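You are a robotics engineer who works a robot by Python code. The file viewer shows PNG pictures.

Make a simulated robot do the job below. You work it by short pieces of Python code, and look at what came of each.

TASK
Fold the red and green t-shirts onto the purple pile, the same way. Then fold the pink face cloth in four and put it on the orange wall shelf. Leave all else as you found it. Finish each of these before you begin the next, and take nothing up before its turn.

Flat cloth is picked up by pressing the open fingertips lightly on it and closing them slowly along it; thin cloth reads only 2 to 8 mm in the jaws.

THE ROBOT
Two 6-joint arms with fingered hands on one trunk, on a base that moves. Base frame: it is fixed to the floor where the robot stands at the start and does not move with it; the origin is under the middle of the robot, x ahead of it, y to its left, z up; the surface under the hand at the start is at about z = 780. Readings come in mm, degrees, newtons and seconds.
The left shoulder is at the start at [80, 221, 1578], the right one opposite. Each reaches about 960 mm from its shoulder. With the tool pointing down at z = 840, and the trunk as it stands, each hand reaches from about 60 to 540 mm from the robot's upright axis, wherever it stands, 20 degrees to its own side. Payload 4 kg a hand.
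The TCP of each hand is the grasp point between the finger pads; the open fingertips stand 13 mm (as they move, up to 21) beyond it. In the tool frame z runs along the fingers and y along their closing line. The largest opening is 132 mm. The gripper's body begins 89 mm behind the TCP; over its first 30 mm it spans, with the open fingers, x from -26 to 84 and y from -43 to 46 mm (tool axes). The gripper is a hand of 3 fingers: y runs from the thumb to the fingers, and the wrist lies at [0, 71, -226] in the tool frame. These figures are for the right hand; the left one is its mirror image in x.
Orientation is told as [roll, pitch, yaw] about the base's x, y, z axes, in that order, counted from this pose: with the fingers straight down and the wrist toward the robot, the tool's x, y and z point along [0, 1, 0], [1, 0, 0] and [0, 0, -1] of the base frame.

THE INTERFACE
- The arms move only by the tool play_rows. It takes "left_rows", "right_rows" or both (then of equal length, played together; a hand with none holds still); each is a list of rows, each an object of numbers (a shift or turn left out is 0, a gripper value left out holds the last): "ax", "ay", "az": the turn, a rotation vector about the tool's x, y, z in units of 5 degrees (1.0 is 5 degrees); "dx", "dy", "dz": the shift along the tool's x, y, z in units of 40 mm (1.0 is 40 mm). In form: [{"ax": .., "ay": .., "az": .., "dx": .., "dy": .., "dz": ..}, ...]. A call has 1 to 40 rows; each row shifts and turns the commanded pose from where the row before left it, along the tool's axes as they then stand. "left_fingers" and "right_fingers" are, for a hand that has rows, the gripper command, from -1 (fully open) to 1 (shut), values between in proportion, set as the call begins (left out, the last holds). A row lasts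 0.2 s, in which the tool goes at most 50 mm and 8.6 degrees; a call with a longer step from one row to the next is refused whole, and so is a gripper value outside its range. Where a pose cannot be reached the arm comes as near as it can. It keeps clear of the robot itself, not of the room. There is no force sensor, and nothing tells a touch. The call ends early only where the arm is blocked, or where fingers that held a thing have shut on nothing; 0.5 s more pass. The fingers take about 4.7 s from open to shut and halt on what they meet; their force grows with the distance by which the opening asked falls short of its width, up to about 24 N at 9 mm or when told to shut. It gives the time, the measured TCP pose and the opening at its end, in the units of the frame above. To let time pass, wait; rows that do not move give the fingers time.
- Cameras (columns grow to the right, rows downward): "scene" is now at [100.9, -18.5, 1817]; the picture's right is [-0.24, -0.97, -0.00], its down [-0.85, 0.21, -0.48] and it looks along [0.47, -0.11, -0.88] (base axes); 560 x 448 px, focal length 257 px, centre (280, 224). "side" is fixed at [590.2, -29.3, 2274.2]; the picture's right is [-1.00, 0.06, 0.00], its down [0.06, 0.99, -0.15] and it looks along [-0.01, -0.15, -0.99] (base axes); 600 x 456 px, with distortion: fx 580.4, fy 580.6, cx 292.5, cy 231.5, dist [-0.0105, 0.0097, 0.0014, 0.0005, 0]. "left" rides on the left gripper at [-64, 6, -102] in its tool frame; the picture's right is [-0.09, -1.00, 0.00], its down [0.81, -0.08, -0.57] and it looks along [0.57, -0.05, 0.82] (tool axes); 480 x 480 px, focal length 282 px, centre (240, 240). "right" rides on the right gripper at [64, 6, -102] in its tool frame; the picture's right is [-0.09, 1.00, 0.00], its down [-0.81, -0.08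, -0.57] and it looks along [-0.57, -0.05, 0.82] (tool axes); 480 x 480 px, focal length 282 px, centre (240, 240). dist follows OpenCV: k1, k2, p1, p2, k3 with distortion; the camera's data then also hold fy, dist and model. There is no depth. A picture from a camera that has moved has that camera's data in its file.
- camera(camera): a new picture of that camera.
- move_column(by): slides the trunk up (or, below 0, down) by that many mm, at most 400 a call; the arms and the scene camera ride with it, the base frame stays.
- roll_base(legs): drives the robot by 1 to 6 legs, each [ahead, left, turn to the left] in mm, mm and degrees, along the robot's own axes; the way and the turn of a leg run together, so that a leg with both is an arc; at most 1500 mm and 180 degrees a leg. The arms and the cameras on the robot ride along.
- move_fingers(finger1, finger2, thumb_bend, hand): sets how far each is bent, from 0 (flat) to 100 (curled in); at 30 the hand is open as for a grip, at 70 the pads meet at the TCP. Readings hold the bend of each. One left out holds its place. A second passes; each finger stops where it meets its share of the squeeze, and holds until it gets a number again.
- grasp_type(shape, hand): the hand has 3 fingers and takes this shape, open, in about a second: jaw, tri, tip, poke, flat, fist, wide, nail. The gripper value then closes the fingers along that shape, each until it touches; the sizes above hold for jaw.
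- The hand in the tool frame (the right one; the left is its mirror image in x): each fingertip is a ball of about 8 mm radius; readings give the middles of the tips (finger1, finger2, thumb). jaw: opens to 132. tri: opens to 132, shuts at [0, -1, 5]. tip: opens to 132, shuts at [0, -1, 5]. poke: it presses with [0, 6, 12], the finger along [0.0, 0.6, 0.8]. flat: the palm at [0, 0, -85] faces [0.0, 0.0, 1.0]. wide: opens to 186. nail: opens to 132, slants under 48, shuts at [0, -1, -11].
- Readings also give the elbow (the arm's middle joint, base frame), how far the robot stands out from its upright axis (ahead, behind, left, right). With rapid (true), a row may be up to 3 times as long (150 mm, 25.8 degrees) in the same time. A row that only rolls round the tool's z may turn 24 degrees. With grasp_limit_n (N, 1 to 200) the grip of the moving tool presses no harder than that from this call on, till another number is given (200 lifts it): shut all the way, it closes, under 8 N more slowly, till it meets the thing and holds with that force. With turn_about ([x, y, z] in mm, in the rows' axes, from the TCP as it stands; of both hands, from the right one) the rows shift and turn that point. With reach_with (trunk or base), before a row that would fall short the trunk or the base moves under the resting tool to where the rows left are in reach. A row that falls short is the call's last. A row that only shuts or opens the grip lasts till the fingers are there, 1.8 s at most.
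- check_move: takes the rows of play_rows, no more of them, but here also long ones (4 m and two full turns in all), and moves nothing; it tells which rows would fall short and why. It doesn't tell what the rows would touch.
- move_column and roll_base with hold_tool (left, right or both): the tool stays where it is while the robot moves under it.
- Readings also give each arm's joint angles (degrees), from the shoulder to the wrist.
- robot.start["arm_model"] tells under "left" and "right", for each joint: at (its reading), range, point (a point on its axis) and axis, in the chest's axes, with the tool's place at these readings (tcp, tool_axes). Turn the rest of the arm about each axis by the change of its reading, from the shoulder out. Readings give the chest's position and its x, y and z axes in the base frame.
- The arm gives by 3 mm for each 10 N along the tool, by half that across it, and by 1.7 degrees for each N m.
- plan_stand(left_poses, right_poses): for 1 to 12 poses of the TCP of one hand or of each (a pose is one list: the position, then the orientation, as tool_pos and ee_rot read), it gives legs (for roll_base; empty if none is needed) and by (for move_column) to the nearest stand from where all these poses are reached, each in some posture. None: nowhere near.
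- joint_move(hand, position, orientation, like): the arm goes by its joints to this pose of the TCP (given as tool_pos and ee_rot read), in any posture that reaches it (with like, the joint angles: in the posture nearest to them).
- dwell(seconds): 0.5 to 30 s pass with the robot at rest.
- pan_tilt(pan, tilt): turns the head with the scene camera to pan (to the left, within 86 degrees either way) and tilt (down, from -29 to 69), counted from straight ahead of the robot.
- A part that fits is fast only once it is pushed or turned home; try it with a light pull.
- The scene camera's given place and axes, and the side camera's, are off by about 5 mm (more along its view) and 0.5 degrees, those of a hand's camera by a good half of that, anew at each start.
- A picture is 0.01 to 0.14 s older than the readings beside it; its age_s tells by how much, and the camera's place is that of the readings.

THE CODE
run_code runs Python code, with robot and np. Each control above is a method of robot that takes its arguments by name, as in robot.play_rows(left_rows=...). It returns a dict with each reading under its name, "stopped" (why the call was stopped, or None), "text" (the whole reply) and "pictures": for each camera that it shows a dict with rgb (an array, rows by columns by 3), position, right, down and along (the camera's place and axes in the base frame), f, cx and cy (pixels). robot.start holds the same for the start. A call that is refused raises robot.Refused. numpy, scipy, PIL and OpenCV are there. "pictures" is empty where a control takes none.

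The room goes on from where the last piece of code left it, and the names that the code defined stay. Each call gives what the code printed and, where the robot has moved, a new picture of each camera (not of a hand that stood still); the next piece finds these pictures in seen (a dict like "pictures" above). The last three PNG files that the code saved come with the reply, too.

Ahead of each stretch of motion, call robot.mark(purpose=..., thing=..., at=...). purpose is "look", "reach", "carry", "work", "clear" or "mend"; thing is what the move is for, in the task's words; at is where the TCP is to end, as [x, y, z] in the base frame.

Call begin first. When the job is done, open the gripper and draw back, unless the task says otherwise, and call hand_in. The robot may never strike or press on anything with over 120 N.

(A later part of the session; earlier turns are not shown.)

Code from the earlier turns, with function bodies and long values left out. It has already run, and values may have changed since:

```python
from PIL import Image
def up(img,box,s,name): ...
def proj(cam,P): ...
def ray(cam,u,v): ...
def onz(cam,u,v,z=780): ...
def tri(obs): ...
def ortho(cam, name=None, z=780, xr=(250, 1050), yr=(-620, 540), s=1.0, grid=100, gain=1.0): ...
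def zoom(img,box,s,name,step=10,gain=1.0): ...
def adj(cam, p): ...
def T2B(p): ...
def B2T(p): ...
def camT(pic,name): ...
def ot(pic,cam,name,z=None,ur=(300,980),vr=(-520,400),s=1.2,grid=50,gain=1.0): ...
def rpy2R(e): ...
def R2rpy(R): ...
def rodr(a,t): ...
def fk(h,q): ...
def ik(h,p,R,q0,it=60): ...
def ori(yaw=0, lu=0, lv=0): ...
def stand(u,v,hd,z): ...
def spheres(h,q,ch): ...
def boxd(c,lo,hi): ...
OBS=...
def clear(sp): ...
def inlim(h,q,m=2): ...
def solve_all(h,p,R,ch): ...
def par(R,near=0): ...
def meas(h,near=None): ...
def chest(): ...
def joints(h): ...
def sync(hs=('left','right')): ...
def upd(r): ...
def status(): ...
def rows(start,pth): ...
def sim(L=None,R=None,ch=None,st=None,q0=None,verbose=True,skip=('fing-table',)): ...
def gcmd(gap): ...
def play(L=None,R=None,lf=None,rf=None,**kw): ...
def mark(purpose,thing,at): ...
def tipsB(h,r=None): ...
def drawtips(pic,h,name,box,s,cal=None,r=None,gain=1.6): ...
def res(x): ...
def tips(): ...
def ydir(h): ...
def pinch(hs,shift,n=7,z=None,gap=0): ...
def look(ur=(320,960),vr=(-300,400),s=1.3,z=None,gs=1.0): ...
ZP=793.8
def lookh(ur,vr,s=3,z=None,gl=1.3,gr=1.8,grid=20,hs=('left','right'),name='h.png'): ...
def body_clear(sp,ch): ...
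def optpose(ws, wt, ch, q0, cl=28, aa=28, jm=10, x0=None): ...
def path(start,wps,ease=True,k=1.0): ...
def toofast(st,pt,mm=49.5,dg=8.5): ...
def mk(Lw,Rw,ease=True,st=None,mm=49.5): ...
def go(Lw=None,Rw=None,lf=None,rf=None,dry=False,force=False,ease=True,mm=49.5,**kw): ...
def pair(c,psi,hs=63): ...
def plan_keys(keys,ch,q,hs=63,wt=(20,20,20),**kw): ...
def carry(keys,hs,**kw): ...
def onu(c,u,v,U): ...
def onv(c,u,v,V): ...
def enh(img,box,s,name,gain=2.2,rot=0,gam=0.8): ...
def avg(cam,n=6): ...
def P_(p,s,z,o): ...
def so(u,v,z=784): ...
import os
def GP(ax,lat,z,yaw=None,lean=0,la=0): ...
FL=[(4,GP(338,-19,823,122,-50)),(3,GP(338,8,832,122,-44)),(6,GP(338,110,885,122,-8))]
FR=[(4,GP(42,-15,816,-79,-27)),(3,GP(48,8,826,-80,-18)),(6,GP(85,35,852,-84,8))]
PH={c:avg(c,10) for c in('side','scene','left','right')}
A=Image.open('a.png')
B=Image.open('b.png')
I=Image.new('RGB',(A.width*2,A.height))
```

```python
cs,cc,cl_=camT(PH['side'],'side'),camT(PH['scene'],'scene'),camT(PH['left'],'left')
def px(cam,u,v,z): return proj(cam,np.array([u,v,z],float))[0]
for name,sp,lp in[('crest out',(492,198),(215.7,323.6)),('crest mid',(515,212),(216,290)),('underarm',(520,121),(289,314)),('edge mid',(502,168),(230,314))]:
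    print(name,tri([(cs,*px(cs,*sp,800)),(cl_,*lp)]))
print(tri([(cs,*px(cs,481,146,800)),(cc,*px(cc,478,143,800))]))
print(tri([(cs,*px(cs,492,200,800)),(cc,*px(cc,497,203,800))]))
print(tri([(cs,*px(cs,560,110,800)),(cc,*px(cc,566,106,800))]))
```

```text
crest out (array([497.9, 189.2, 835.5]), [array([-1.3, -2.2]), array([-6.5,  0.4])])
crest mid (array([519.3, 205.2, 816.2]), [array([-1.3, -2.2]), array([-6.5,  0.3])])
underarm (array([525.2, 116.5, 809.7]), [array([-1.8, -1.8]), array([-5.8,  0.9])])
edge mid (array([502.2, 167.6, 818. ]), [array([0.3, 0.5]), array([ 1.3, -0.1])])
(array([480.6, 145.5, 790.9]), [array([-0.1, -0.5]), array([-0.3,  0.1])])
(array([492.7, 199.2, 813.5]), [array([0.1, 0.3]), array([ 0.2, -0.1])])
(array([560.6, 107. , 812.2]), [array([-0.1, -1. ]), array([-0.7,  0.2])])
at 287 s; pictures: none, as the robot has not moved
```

```python
mark('mend','green t-shirt',[495,189,822])
Lw=[(7,[505,192,872,117,-3,0]),(4,[495,189,823,116,0,0])]
if go(Lw,None,dry=True):
    go(Lw,None,lf=gcmd(34))
    pinch(['left'],0,n=5,z=823);tips()
    go([(3,GP(334,-45,858,117,-14)),(4,GP(330,5,862,120,-36))],None);status();tips()
look((440,860),(-160,340),1.8,786,1.5)
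enh(avg('left',3)['rgb'],(0,0,480,380),2,'l.png',2.0)
```

```text
left step 33 mm 1.4 deg; ikerr 0.1; joint margin 19 (j4 row 1); clear (102, 'palm-table', 10) dq 5.0 q end [  2. -18. 115.  36. -80. 113.]
arm-arm (151, 'fing-fing', 3)
left step 33 mm 1.4 deg; ikerr 0.1; joint margin 19 (j4 row 1); clear (102, 'palm-table', 10) dq 5.0 q end [  2. -18. 115.  36. -80. 113.]
arm-arm (151, 'fing-fing', 3)
left step 0 mm 0.0 deg; ikerr 0.0; joint margin 32 (j2 row 0); clear (102, 'palm-table', 0) dq 0.0 q end [  2. -18. 115.  36. -80. 113.]
arm-arm (175, 'palm-palm', 0)
left [[-11.6, 2.3, 5.7], [11.4, 3.5, 6.8], [0.9, -6.7, 5.3]] [71.0, 72.0, 70.0]
right [[12.3, 25.3, 5.3], [-11.2, 24.2, 5.3], [0.3, -24.4, 3.9]] [60.0, 60.0, 60.0]
left step 17 mm 7.3 deg; ikerr 0.0; joint margin 8 (j4 row 6); clear (110, 'cam-table', 6) dq 8.0 q end [  11.   11.   85.   49. -107.  133.]
arm-arm (145, 'fing-fing', 6)
left [555.9 211.5 861.3 120.1 -32.8 -15.5] err [ 0.6 -0.4 -0.7  0.1 -0.3 -0.1] gap 0.0 q [  11.   10.   85.   49. -108.  133.]
right [687.3   3.5 851.5 -84.2   7.1   3.2] err [ 0.   0.2 -0.5 -0.2 -0.1 -0.2] gap 32.2 q [-14.  15.  83.  41. -84.  97.]
t 295.1 chest [ 123.   21. 1414.] base [118.  24.] 0.0
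left [[-11.6, 2.3, 5.7], [12.1, 1.0, 5.9], [-0.1, -7.0, 3.5]] [71.0, 72.0, 70.0]
right [[12.3, 25.3, 5.3], [-11.2, 24.2, 5.3], [0.3, -24.4, 3.9]] [60.0, 60.0, 60.0]
at 295 s; pictures: scene, left, side, o.png, l.png
```

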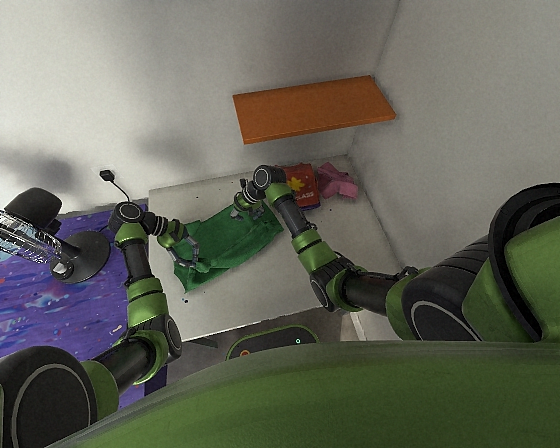

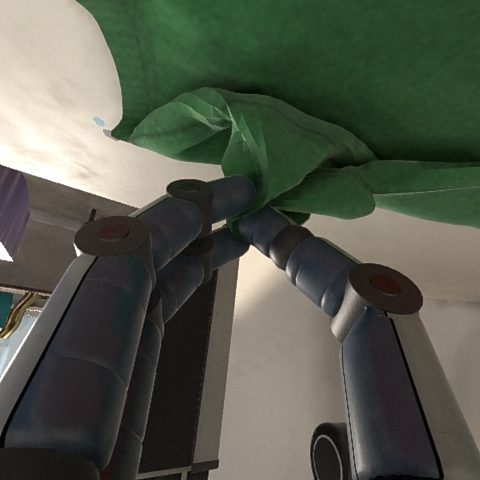

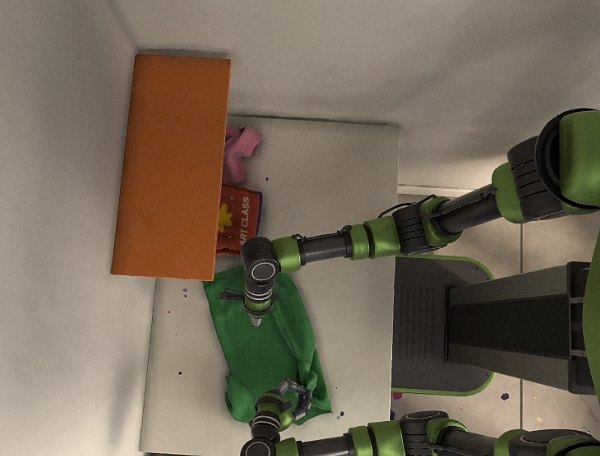

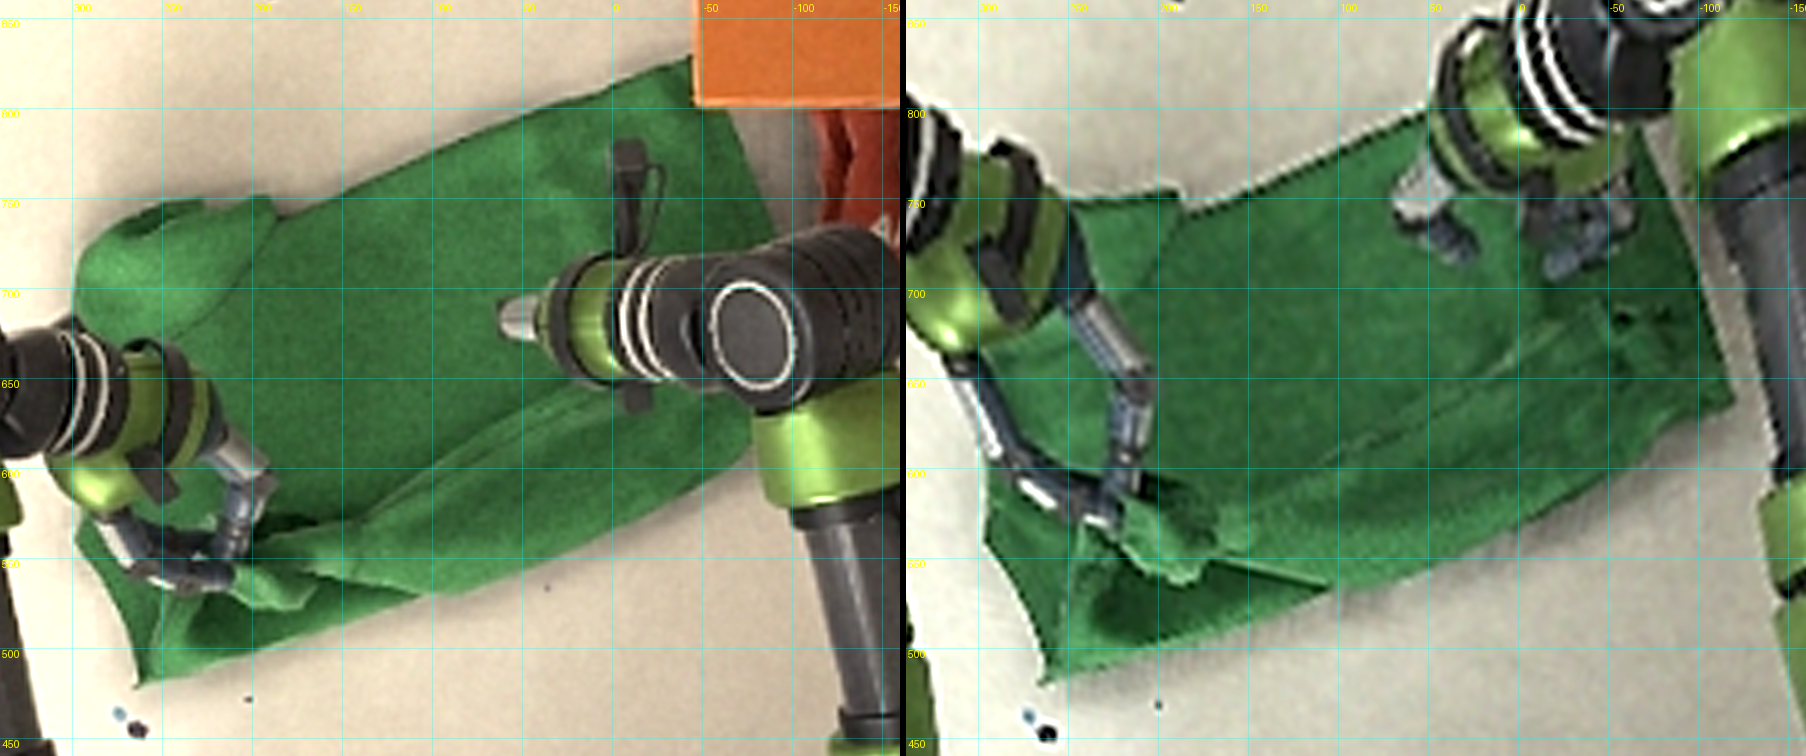

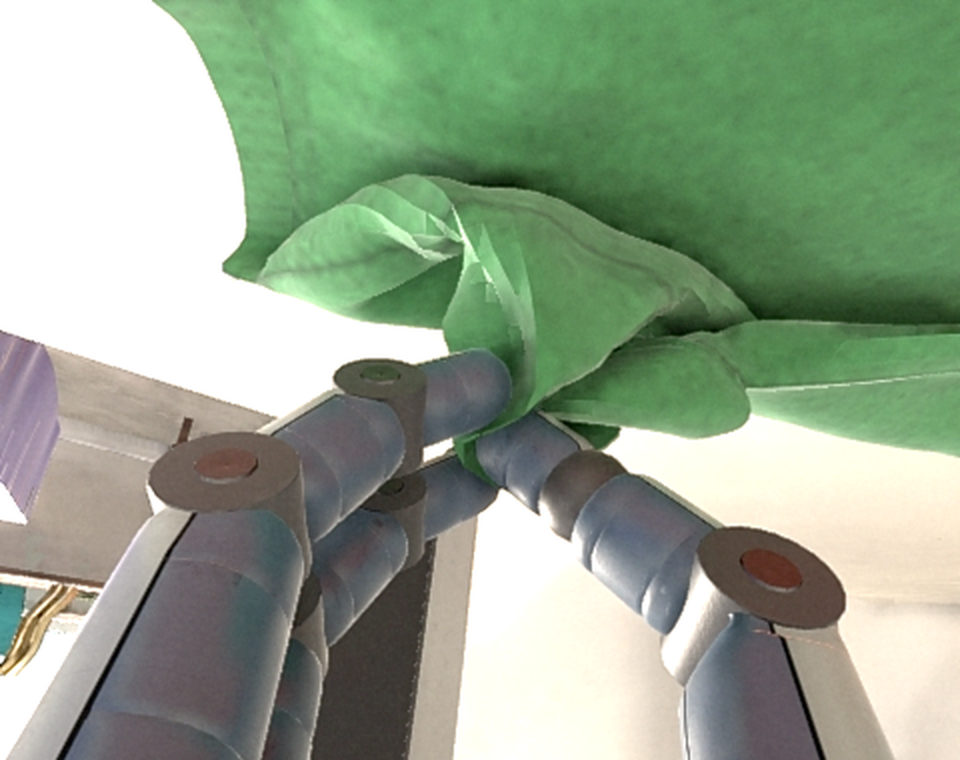

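```python
go([(4,GP(338,10,822,120,-46))],None)
mark('clear','green t-shirt',GP(335,140,875))
FL=[(4,GP(338,14,819,120,-48)),(3,GP(338,42,830,120,-42)),(6,GP(338,140,875,120,-4))]
if go(FL,None,dry=True):go(FL,None,lf=gcmd(36));status()
look((440,860),(-160,340),1.8,786,1.5)
PH={c:avg(c,5) for c in('left','right')}
enh(PH['left']['rgb'],(0,0,480,400),2,'l.png',1.9)
ot(PH['left'],'left','h.png',795,(620,790),(160,340),5,20,gain=1.7)
```

```text
left step 14 mm 3.4 deg; ikerr 0.0; joint margin 8 (j4 row 0); clear (49, 'cam-table', 3) dq 7.0 q end [  13.   18.   64.   50. -106.  128.]
arm-arm (147, 'fing-fing', 0)
left step 22 mm 8.2 deg; ikerr 0.2; joint margin 8 (j4 row 0); clear (42, 'cam-table', 3) dq 6.0 q end [ 13.  13.  90.  39. -92. 114.]
arm-arm (160, 'fing-fing', 0)
left step 22 mm 8.2 deg; ikerr 0.2; joint margin 8 (j4 row 0); clear (42, 'cam-table', 3) dq 6.0 q end [ 13.  13.  90.  39. -92. 114.]
arm-arm (160, 'fing-fing', 0)
left [674.3 276.3 873.9 120.1  -3.7  -1.8] err [ 0.5 -0.6 -1.1  0.1 -0.1 -0.1] gap 37.7 q [ 13.  13.  90.  39. -92. 114.]
right [687.6   3.5 851.5 -84.2   7.1   3.2] err [ 0.3  0.2 -0.5 -0.2 -0.1 -0.2] gap 32.2 q [-14.  15.  83.  41. -84.  97.]
t 299.5 chest [ 123.   21. 1414.] base [118.  24.] 0.0
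at 300 s; pictures: scene, left, side, o.png, l.png, h.png
```

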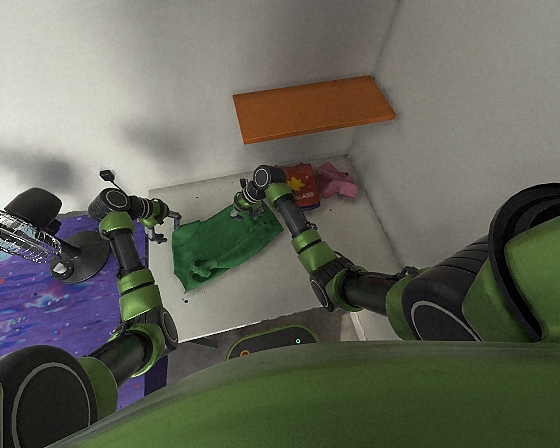

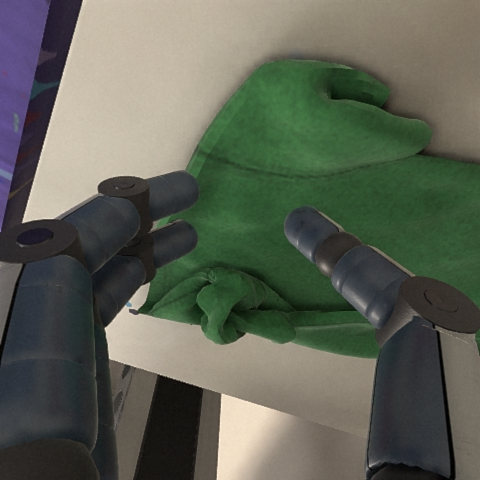

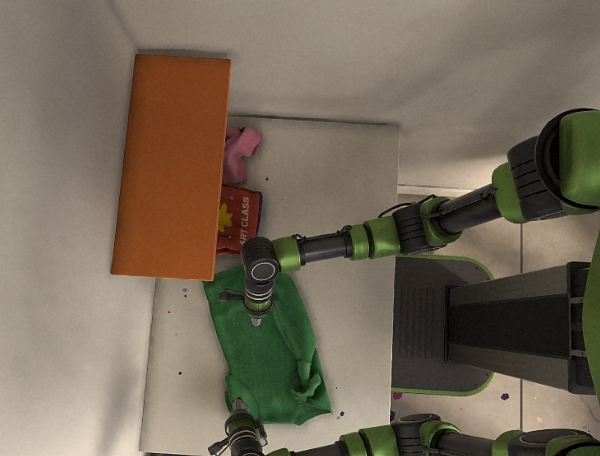

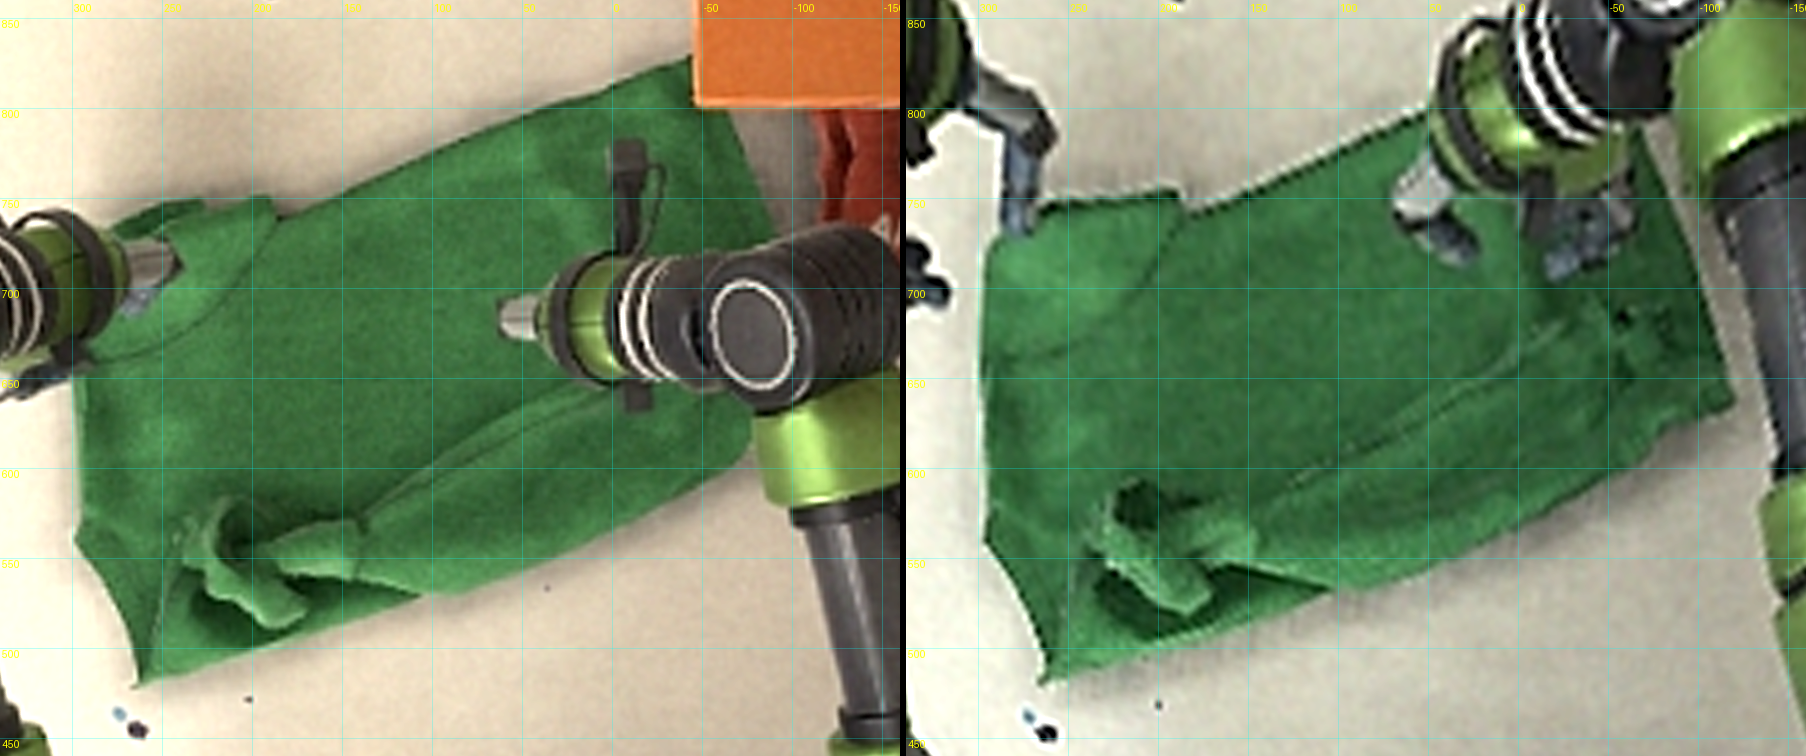

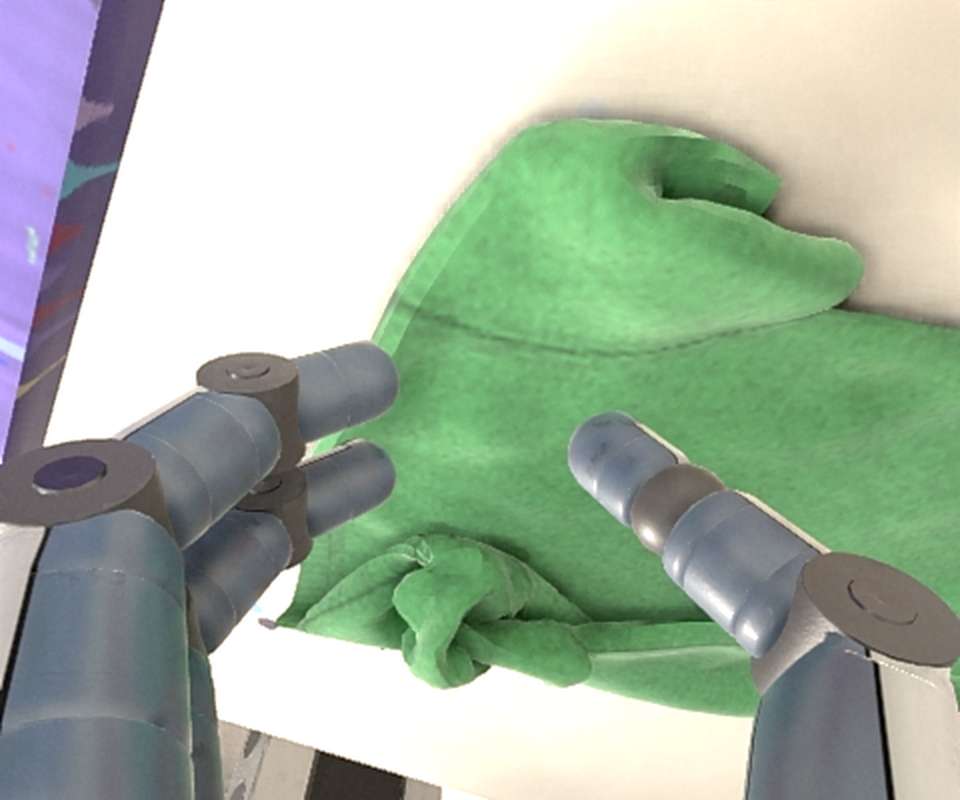

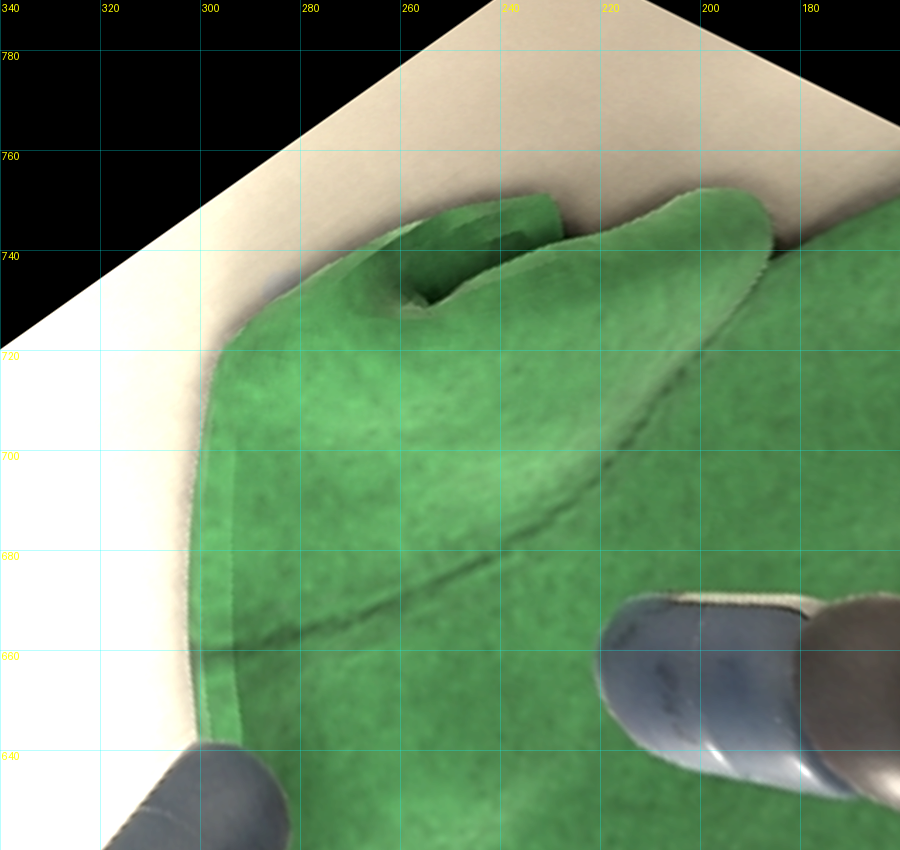

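```python
q0={h:joints(h) for h in('left','right')}
def seq(keys,ch,q=None,wt=(12,12,12),**kw):
    q=q or {h:joints(h) for h in('left','right')};x0=None;out=[]
    for a,b in keys:
        W,q,c,x0=optpose({'left':a,'right':b},{'left':[0,0,0,*wt],'right':[0,0,0,*wt]},ch,q,x0=x0,**{'jm':6,'cl':15,'aa':20,**kw})
        print(np.round(W['left']),np.round(W['right']),round(c,1),np.round(q['left']),np.round(q['right']));out.append(W)
    return out,q
for z in(1414,1310):
  for yl in(30,):
    print(z,yl)
    _,q=seq([(GP(320,150,850,75,10),GP(30,100,830,-75,5)),(GP(300,180,797,yl,10),GP(14,136,794,-68,0)),(GP(300,90,880,yl,40),GP(26,80,850,-70,35)),(GP(300,10,830,yl,65),GP(26,28,815,-70,50))],stand(118,24,0,z))
```

```text
1414 30
[691. 265. 850.  75.   9.   4.] [770. -19. 830. -76.   8.   6.] 0.0 [   8.   15.   84.   35. -105.   71.] [ -9.  30.  55.  45. -83.  77.]
[726. 260. 797.  30.   9.   4.] [809. -18. 794. -71.   9.   2.] 4.6 [   3.   29.   55.   15. -110.   29.] [-10.  49.  16.  43. -70.  60.]
[645. 221. 880.  30.  36.  17.] [753. -31. 850. -70.  32.  15.] 0.0 [  -9.   -2.  108.    2. -105.   39.] [ -5.  13.  79.  52. -77.  57.]
[573. 187. 830.  30.  59.  28.] [706. -53. 815. -70.  45.  21.] 0.0 [-31. -20. 106. -20. -71.  64.] [ -0.   1.  81.  65. -69.  33.]
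1310 30
[691. 265. 850.  81.  17.   5.] [770. -19. 830. -76.   7.   6.] 0.0 [   9.   13.  104.   38. -109.   82.] [ -9.  31.  72.  45. -97.  90.]
[726. 260. 797.  39.  31.   8.] [809. -18. 794. -68.   0.   0.] 0.1 [   3.   13.   95.   17. -109.   36.] [-10.  50.  33.  39. -92.  76.]
[645. 221. 880.  33.  46.  17.] [753. -31. 850. -70.  32.  15.] 0.0 [ -10.   -3.  125.    2. -109.   40.] [ -5.  14.  95.  50. -88.  70.]
[573. 187. 830.  30.  59.  28.] [706. -53. 815. -70.  45.  21.] 0.0 [-31. -20. 124. -19. -87.  58.] [ -0.  -1. 100.  60. -77.  49.]
at 300 s; pictures: none, as the robot has not moved
```

```python
OBS['pile']=([695,-292,781],[915,-110,862])
def PP(c,psi,hs,oL,oR):
    a,b=pair(c,psi,hs);return([*a,*oL],[*b,*oR])
for z in(1370,1310):
    ch=stand(118,24,0,z);print('==',z)
    print('half');_,q=seq([(GP(5,52,797,115,0),GP(5,-42,797,-85,0)),(GP(90,52,920,115,0,-10),GP(90,-42,920,-90,0,0)),(GP(210,52,960,115,0,-20),GP(210,-42,960,-90,0,-10)),(GP(385,52,830,115,0,-40),GP(385,-42,830,-90,0,-25))],ch,wt=(20,15,15))
    print('pick');_,q=seq([(GP(210,57,797,100,0),GP(210,-47,797,-80,0)),PP((620,70,1040),45,52,(115,20,-20),(-65,35,0)),PP((700,-100,1065),80,52,(130,45,-40),(-30,70,15)),PP((910,-198,1065),90,52,(140,56,-54),(-26,97,23)),PP((810,-198,975),90,52,(140,45,-45),(-20,75,20)),PP((716,-198,878),90,52,(140,38,-36),(-15,54,17))],ch,wt=(20,20,20))
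```

```text
== 1370
half
[737. -62. 797. 119.  -1. -13.] [ 652. -102.  797.  -90.    2.    5.] 0.0 [-21.  27.  61.  42. -56. 129.] [ -1.   9.  88.  45. -93.  94.]
[700.  15. 920. 115.   3. -13.] [616. -25. 920. -94.   1.   4.] 0.0 [-15.  17.  97.  40. -78. 135.] [ -12.    9.  110.   42. -100.  121.]
[649. 124. 960. 115.   8. -22.] [564.  83. 960. -94.   6.  -5.] 0.0 [  3.   6. 114.  56. -87. 128.] [-34.  12. 116.  24. -99. 136.]
[574. 282. 830. 115.  17. -38.] [489. 242. 830. -92.  12. -20.] 0.0 [  37.   -2.   91.   81. -102.   88.] [-62.  20.  81.  -1. -78. 150.]
pick
[654. 126. 797. 100.  -5.  -7.] [560.  81. 797. -84.   4.   6.] 0.0 [ -3.  12.  84.  46. -89. 108.] [-27.   2.  97.  42. -78. 108.]
[ 657.  107. 1040.  115.   20.  -20.] [ 583.   33. 1040.  -65.   35.    0.] 0.0 [ -1.   7. 126.  52. -85. 131.] [ -30.    6.  135.   24. -107.   99.]
[ 709.  -49. 1065.  130.   45.  -40.] [ 691. -151. 1065.  -30.   70.   15.] 0.0 [-21.   1. 115.  60. -30. 121.] [  8.  -2. 132.  38. -98.  22.]
[ 910. -146. 1065.  129.   72.  -56.] [ 910. -250. 1065.  -26.   98.   23.] 0.0 [-24.  41.  34. 158. -60.  11.] [ 17.  22.  81.  59. -64. -22.]
[ 810. -146.  975.  140.   45.  -45.] [ 810. -250.  975.  -20.   75.   20.] 0.0 [-28.  18.  75. 126. -17.  61.] [ 19.  11.  97.  42. -85. -10.]
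[ 716. -146.  878.  140.   38.  -36.] [ 716. -250.  878.  -15.   54.   17.] 0.0 [-35.   7.  81. 116.  -7.  67.] [  20.    4.  101.   29. -100.   -9.]
== 1310
half
[737. -62. 797. 119.  -1. -13.] [ 652. -102.  797.  -90.    2.    5.] 0.0 [-21.  26.  72.  39. -64. 137.] [  -1.   10.   97.   46. -100.  101.]
[700.  15. 920. 115.   3. -13.] [616. -25. 920. -94.   1.   4.] 0.0 [-15.  20. 102.  39. -85. 141.] [ -12.   13.  115.   44. -107.  127.]
[649. 124. 960. 115.   8. -22.] [564.  83. 960. -94.   6.  -5.] 0.0 [  3.  11. 119.  56. -93. 137.] [ -34.   17.  120.   25. -108.  140.]
[574. 282. 830. 115.  17. -38.] [489. 242. 830. -92.  12. -20.] 0.0 [  37.   -2.  102.   84. -104.   98.] [-62.  22.  89.  -1. -87. 150.]
pick
[654. 126. 797. 100.  -5.  -7.] [560.  81. 797. -84.   4.   6.] 0.0 [ -3.  13.  93.  46. -96. 115.] [-27.   3. 105.  41. -86. 115.]
[ 657.  107. 1040.  115.   20.  -20.] [ 583.   33. 1040.  -69.   40.    3.] 0.0 [ -1.  13. 130.  51. -91. 140.] [ -30.    9.  141.   26. -109.  102.]
[ 709.  -49. 1065.  130.   45.  -40.] [ 691. -151. 1065.  -30.   70.   15.] 0.0 [-21.   5. 121.  47. -36. 136.] [   8.    5.  137.   39. -108.   29.]
[ 910. -146. 1065.  132.   74.  -55.] [ 910. -250. 1065.  -26.   98.   23.] 0.0 [-25.  36.  52. 158. -47.  16.] [ 17.  24.  88.  56. -69. -13.]
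[ 810. -146.  975.  140.   45.  -45.] [ 810. -250.  975.  -20.   75.   20.] 0.0 [-28.  19.  85.  91. -14.  97.] [ 19.  13. 104.  41. -92.  -3.]
[ 716. -146.  878.  140.   38.  -36.] [ 716. -250.  878.  -15.   54.   17.] 0.0 [-35.   7.  92.  44. -10. 139.] [  20.    6.  109.   30. -108.   -4.]
at 300 s; pictures: none, as the robot has not moved
```

```python
mark('reach','green t-shirt',GP(312,177,797))
upd(robot.move_column(by=-55,hold_tool='both'));sync();status()
_,q=seq([(GP(322,160,858,75,12),GP(30,100,835,-75,5)),(GP(312,175,835,40,18),GP(16,132,815,-70,3)),(GP(312,177,797,32,12),GP(14,136,794,-68,0))],chest(),jm=4)
```

```text
left [674.6 277.  873.9 120.1  -3.7  -1.8] err [0. 0. 0. 0. 0. 0.] gap 37.7 q [ 13.  15.  97.  39. -99. 120.]
right [687.3   4.1 851.5 -84.3   7.1   3.2] err [0. 0. 0. 0. 0. 0.] gap 32.2 q [-15.  16.  91.  41. -91. 103.]
t 301.1 chest [ 123.   21. 1359.] base [118.  24.] 0.0
[699. 271. 858.  76.  11.   5.] [770. -19. 835. -76.   8.   9.] 0.0 [   9.   17.   93.   35. -111.   76.] [ -8.  30.  66.  48. -91.  83.]
[717. 268. 835.  44.  25.  10.] [804. -18. 815. -70.   3.   1.] 0.0 [   4.   14.   92.   18. -111.   42.] [-10.  46.  36.  40. -88.  75.]
[718. 269. 797.  36.  20.   7.] [809. -18. 794. -68.   0.   0.] 12.7 [   4.   18.   81.   16. -113.   34.] [-10.  53.  20.  39. -84.  70.]
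at 301 s; pictures: scene, side
```

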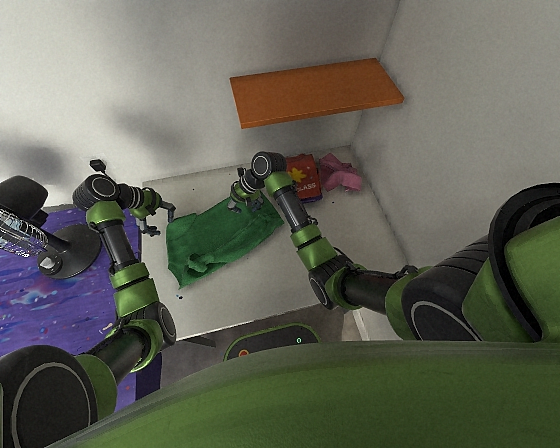

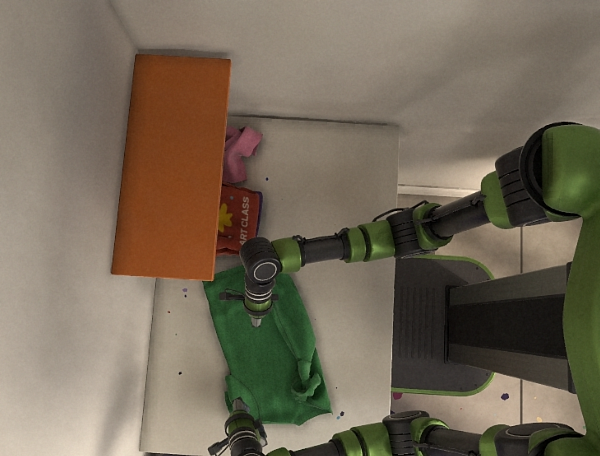

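```python
for yl,lu,lv in[(55,12,8),(60,10,8),(60,14,0),(65,8,4),(60,14,-6),(70,4,0)]:
    print(yl,lu,lv)
    sim(*mk([(8,[716,283,800,yl,lu,lv])],None))
Rw=[(6,GP(26,112,826,-73,6)),(4,GP(16,133,802,-69,2)),(2,GP(14,135,ZP,-68,2))]
go(None,Rw,dry=True)
```

```text
55 12 8
left step 11 mm 8.4 deg; ikerr 0.0; joint margin 3 (j4 row 11); clear (76, 'palm-table', 11) dq 8.0 q end [   7.   21.   77.   24. -112.   52.]
arm-arm (170, 'palm-fing', 11)
60 10 8
left step 12 mm 8.5 deg; ikerr 0.1; joint margin 4 (j4 row 10); clear (77, 'palm-table', 10) dq 9.0 q end [   8.   22.   76.   26. -111.   57.]
arm-arm (171, 'palm-fing', 9)
60 14 0
left step 11 mm 7.8 deg; ikerr 0.0; joint margin 5 (j4 row 11); clear (76, 'palm-table', 11) dq 8.0 q end [  11.   20.   78.   34. -110.   52.]
arm-arm (178, 'fing-fing', 4)
65 8 4
left step 13 mm 8.4 deg; ikerr 0.1; joint margin 5 (j4 row 9); clear (78, 'palm-table', 9) dq 9.0 q end [  10.   23.   75.   32. -110.   61.]
arm-arm (178, 'fing-fing', 3)
60 14 -6
left step 11 mm 7.8 deg; ikerr 0.0; joint margin 4 (j4 row 11); clear (75, 'palm-table', 11) dq 9.0 q end [  14.   21.   75.   39. -111.   50.]
arm-arm (180, 'fing-fing', 3)
70 4 0
left step 14 mm 8.4 deg; ikerr 0.1; joint margin 5 (j4 row 8); clear (79, 'palm-table', 8) dq 9.0 q end [  11.   25.   70.   37. -110.   66.]
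arm-arm (179, 'fing-fing', 3)
right step 23 mm 2.6 deg; ikerr 2.4; joint margin 13 (j2 row 10); clear (6, 'wrist-shelf', 3) dq 10.0 q end [-10.  55.  15.  40. -81.  67.]
arm-arm (184, 'fing-fing', 0)
at 301 s; pictures: none, as the robot has not moved
```

```python
Lw=[(7,[712,281,835,62,13,4])]
Rw=[(3,GP(55,80,826,-78,9)),(4,GP(18,130,812,-69,9))]
if go(Lw,Rw,dry=True):go(Lw,Rw,lf=gcmd(36),rf=gcmd(30));status()
ot(avg('left',3),'left','a.png',792,(660,790),(210,350),5,20,gain=1.6)
ot(avg('right',3),'right','b.png',785,(760,870),(-80,50),6,20,gain=2.2)
```

```text
left step 7 mm 8.3 deg; ikerr 0.0; joint margin 1 (j4 row 10); clear (111, 'palm-table', 10) dq 8.0 q end [  10.   20.   85.   32. -114.   60.]
right step 16 mm 1.9 deg; ikerr 0.1; joint margin 24 (j4 row 0); clear (21, 'wrist-brk0c', 7) dq 5.0 q end [-10.  39.  48.  42. -88.  73.]
arm-arm (183, 'fing-fing', 0)
left step 7 mm 8.3 deg; ikerr 0.0; joint margin 1 (j4 row 10); clear (111, 'palm-table', 10) dq 8.0 q end [  10.   20.   85.   32. -114.   60.]
right step 16 mm 1.9 deg; ikerr 0.1; joint margin 24 (j4 row 0); clear (21, 'wrist-brk0c', 7) dq 5.0 q end [-10.  39.  48.  42. -88.  73.]
arm-arm (183, 'fing-fing', 0)
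left [711.8 280.7 834.8  62.1  13.    4. ] err [-0.2 -0.3 -0.2  0.1  0.   0. ] gap 37.7 q [  10.   19.   86.   32. -114.   60.]
right [802.4 -16.5 812.4 -68.7   8.3   3.9] err [0.6 0.1 0.4 0.3 0.1 0. ] gap 30.0 q [-10.  38.  50.  42. -89.  74.]
t 304.0 chest [ 124.   21. 1359.] base [118.  24.] 0.0
at 304 s; pictures: scene, right, left, side, a.png, b.png
```

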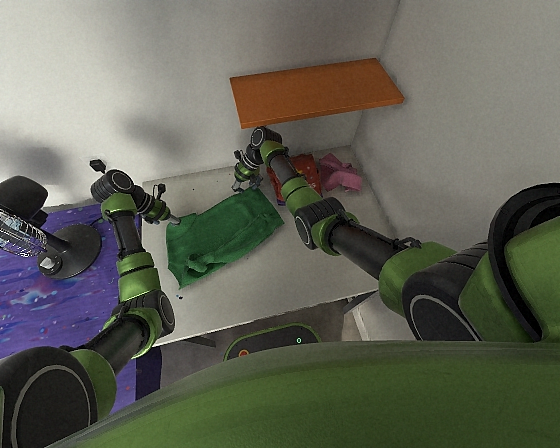

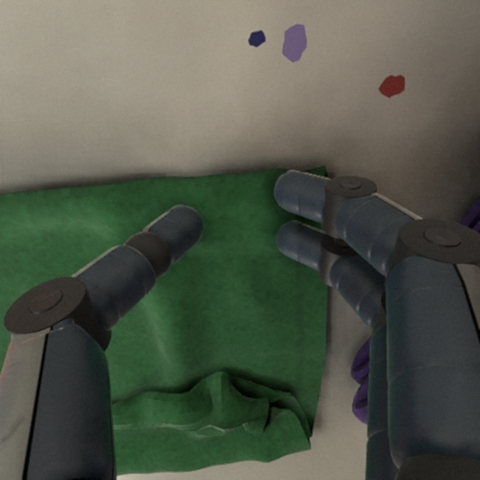

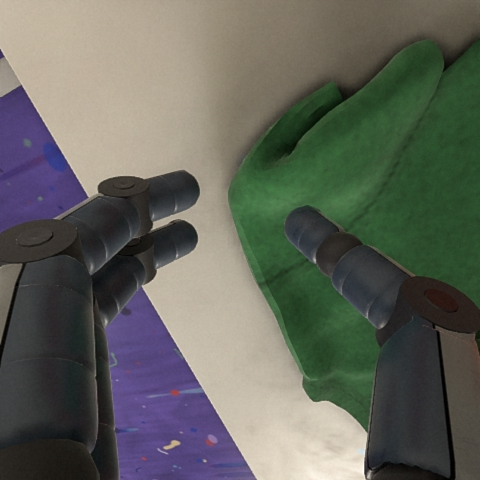

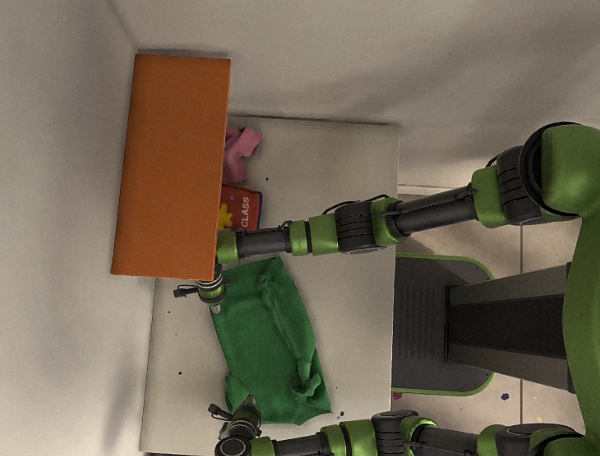

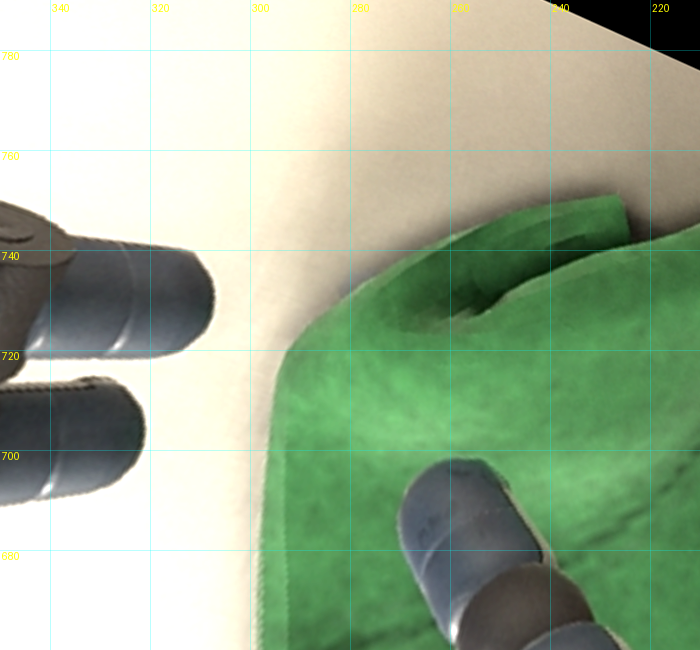

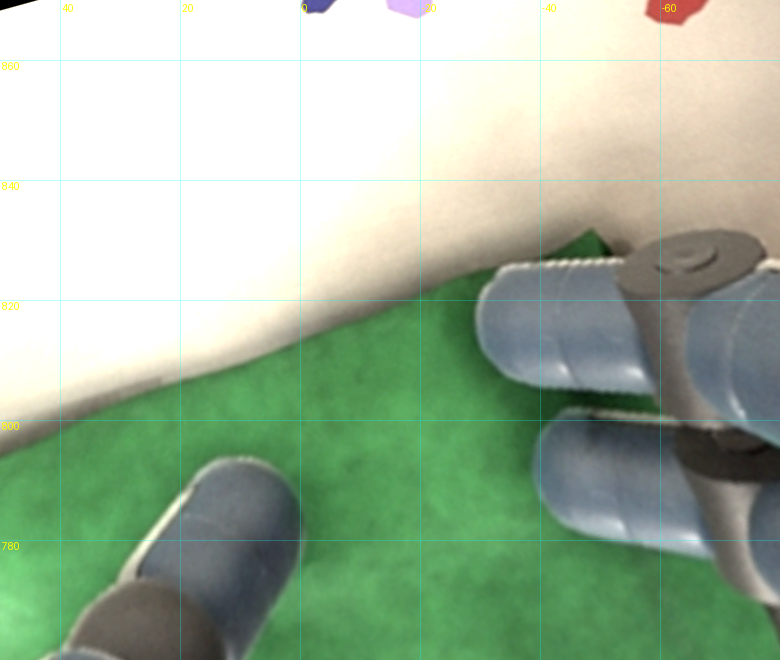

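```python
Lw=[(3,[714,281,806,61,13,4]),(2,[714,281,801])];Rw=[(3,[810,-23,799,-68,8,4]),(2,[811,-24,793.5])]
if go(Lw,Rw,dry=True):
    go(Lw,Rw);status()
    Lw=[(1,[713.5,280,800]),(5,[711,275,795.5]),(3,[711,275,795])];Rw=[(1,[810,-22,793.5]),(5,[806.5,-13,793.5]),(3,[806.5,-13,793.5])]
    go(Lw,Rw,lf=1,rf=1,ease=False);status();tips()
    FL=[(3,GP(323,150,840,58,24)),(4,GP(325,95,874,52,46))];FR=[(3,GP(19,120,822,-69,20)),(4,GP(18,86,846,-69,42))]
    if go(FL,FR,dry=True):mark('work','green t-shirt',GP(325,20,826));go(FL,FR);status();tips()
look((440,860),(-160,340),1.8,786,1.5)
enh(avg('left',3)['rgb'],(0,0,480,380),2,'l.png',1.8)
enh(avg('right',3)['rgb'],(0,0,480,380),2,'r.png',2.3)
```

```text
left step 13 mm 0.5 deg; ikerr 0.1; joint margin 2 (j4 row 0); clear (77, 'palm-table', 4) dq 2.0 q end [   9.   19.   79.   30. -110.   56.]
right step 7 mm 0.5 deg; ikerr 0.1; joint margin 27 (j4 row 0); clear (26, 'wrist-brk0c', 0) dq 4.0 q end [ -9.  43.  38.  42. -85.  68.]
arm-arm (210, 'cam-palm', 0)
left step 13 mm 0.5 deg; ikerr 0.1; joint margin 2 (j4 row 0); clear (77, 'palm-table', 4) dq 2.0 q end [   9.   19.   79.   30. -110.   56.]
right step 7 mm 0.5 deg; ikerr 0.1; joint margin 27 (j4 row 0); clear (26, 'wrist-brk0c', 0) dq 4.0 q end [ -9.  43.  38.  42. -85.  68.]
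arm-arm (210, 'cam-palm', 0)
left [713.6 280.7 800.7  61.   12.9   3.9] err [-0.4 -0.3 -0.3  0.  -0.1 -0.1] gap 37.7 q [  10.   19.   80.   31. -110.   56.]
right [812.4 -23.7 796.4 -67.9   8.1   3.7] err [ 1.4  0.3  2.9  0.1  0.1 -0.3] gap 30.3 q [ -9.  42.  40.  41. -85.  69.]
t 305.5 chest [ 123.   20. 1360.] base [118.  24.] 0.0
left step 2 mm 0.0 deg; ikerr 0.2; joint margin 6 (j4 row 0); clear (71, 'palm-table', 6) dq 0.0 q end [   9.   19.   79.   30. -109.   56.]
right step 3 mm 0.0 deg; ikerr 0.2; joint margin 30 (j4 row 0); clear (32, 'fing-pile', 0) dq 0.0 q end [-10.  42.  38.  42. -84.  69.]
arm-arm (199, 'cam-fing', 5)
left [711.1 274.7 796.6  61.1  13.    3.9] err [ 0.1 -0.3  1.6  0.1  0.  -0.1] gap 0.0 q [   9.   18.   80.   30. -109.   56.]
right [808.8 -13.2 797.1 -67.8   8.1   3.9] err [ 2.3 -0.2  3.6  0.2  0.1 -0.1] gap 0.0 q [-10.  42.  41.  42. -85.  70.]
t 307.9 chest [ 122.   20. 1359.] base [118.  24.] 0.0
left [[-11.9, 5.6, 6.0], [12.1, 3.2, 4.1], [-0.5, -3.7, 3.8]] [70.0, 72.0, 70.0]
right [[12.4, -0.6, 4.0], [-12.0, 7.8, 5.0], [0.3, -2.8, 4.0]] [73.0, 70.0, 70.0]
left step 21 mm 7.6 deg; ikerr 0.0; joint margin 5 (j4 row 1); clear (80, 'palm-table', 0) dq 8.0 q end [ -3.  -7. 119.  10. -96.  51.]
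right step 14 mm 7.3 deg; ikerr 0.1; joint margin 28 (j4 row 1); clear (15, 'fing-pile', 6) dq 11.0 q end [ -4.  11.  87.  54. -78.  55.]
arm-arm (190, 'cam-palm', 5)
left step 21 mm 7.6 deg; ikerr 0.0; joint margin 5 (j4 row 1); clear (80, 'palm-table', 0) dq 8.0 q end [ -3.  -7. 119.  10. -96.  51.]
right step 14 mm 7.3 deg; ikerr 0.1; joint margin 28 (j4 row 1); clear (15, 'fing-pile', 6) dq 11.0 q end [ -4.  11.  87.  54. -78.  55.]
arm-arm (190, 'cam-palm', 5)
left [639.7 245.5 873.3  52.2  41.4  19.9] err [ 0.9 -0.5 -0.7  0.2 -0.2  0.2] gap 0.0 q [ -3.  -8. 120.  10. -96.  51.]
right [762.9 -35.5 845.9 -68.8  37.8  18. ] err [ 0.9 -0.1 -0.1  0.2 -0.1  0. ] gap 0.0 q [ -4.  11.  87.  54. -78.  56.]
t 309.9 chest [ 122.   20. 1359.] base [118.  24.] 0.0
left [[-12.0, 5.6, 6.2], [12.9, -0.3, 4.2], [-0.2, -3.3, 3.5]] [71.0, 73.0, 70.0]
right [[12.4, -0.6, 4.0], [-12.0, 7.8, 5.0], [0.3, -2.8, 4.0]] [73.0, 70.0, 70.0]
at 310 s; pictures: scene, right, left, side, o.png, l.png, r.png
```

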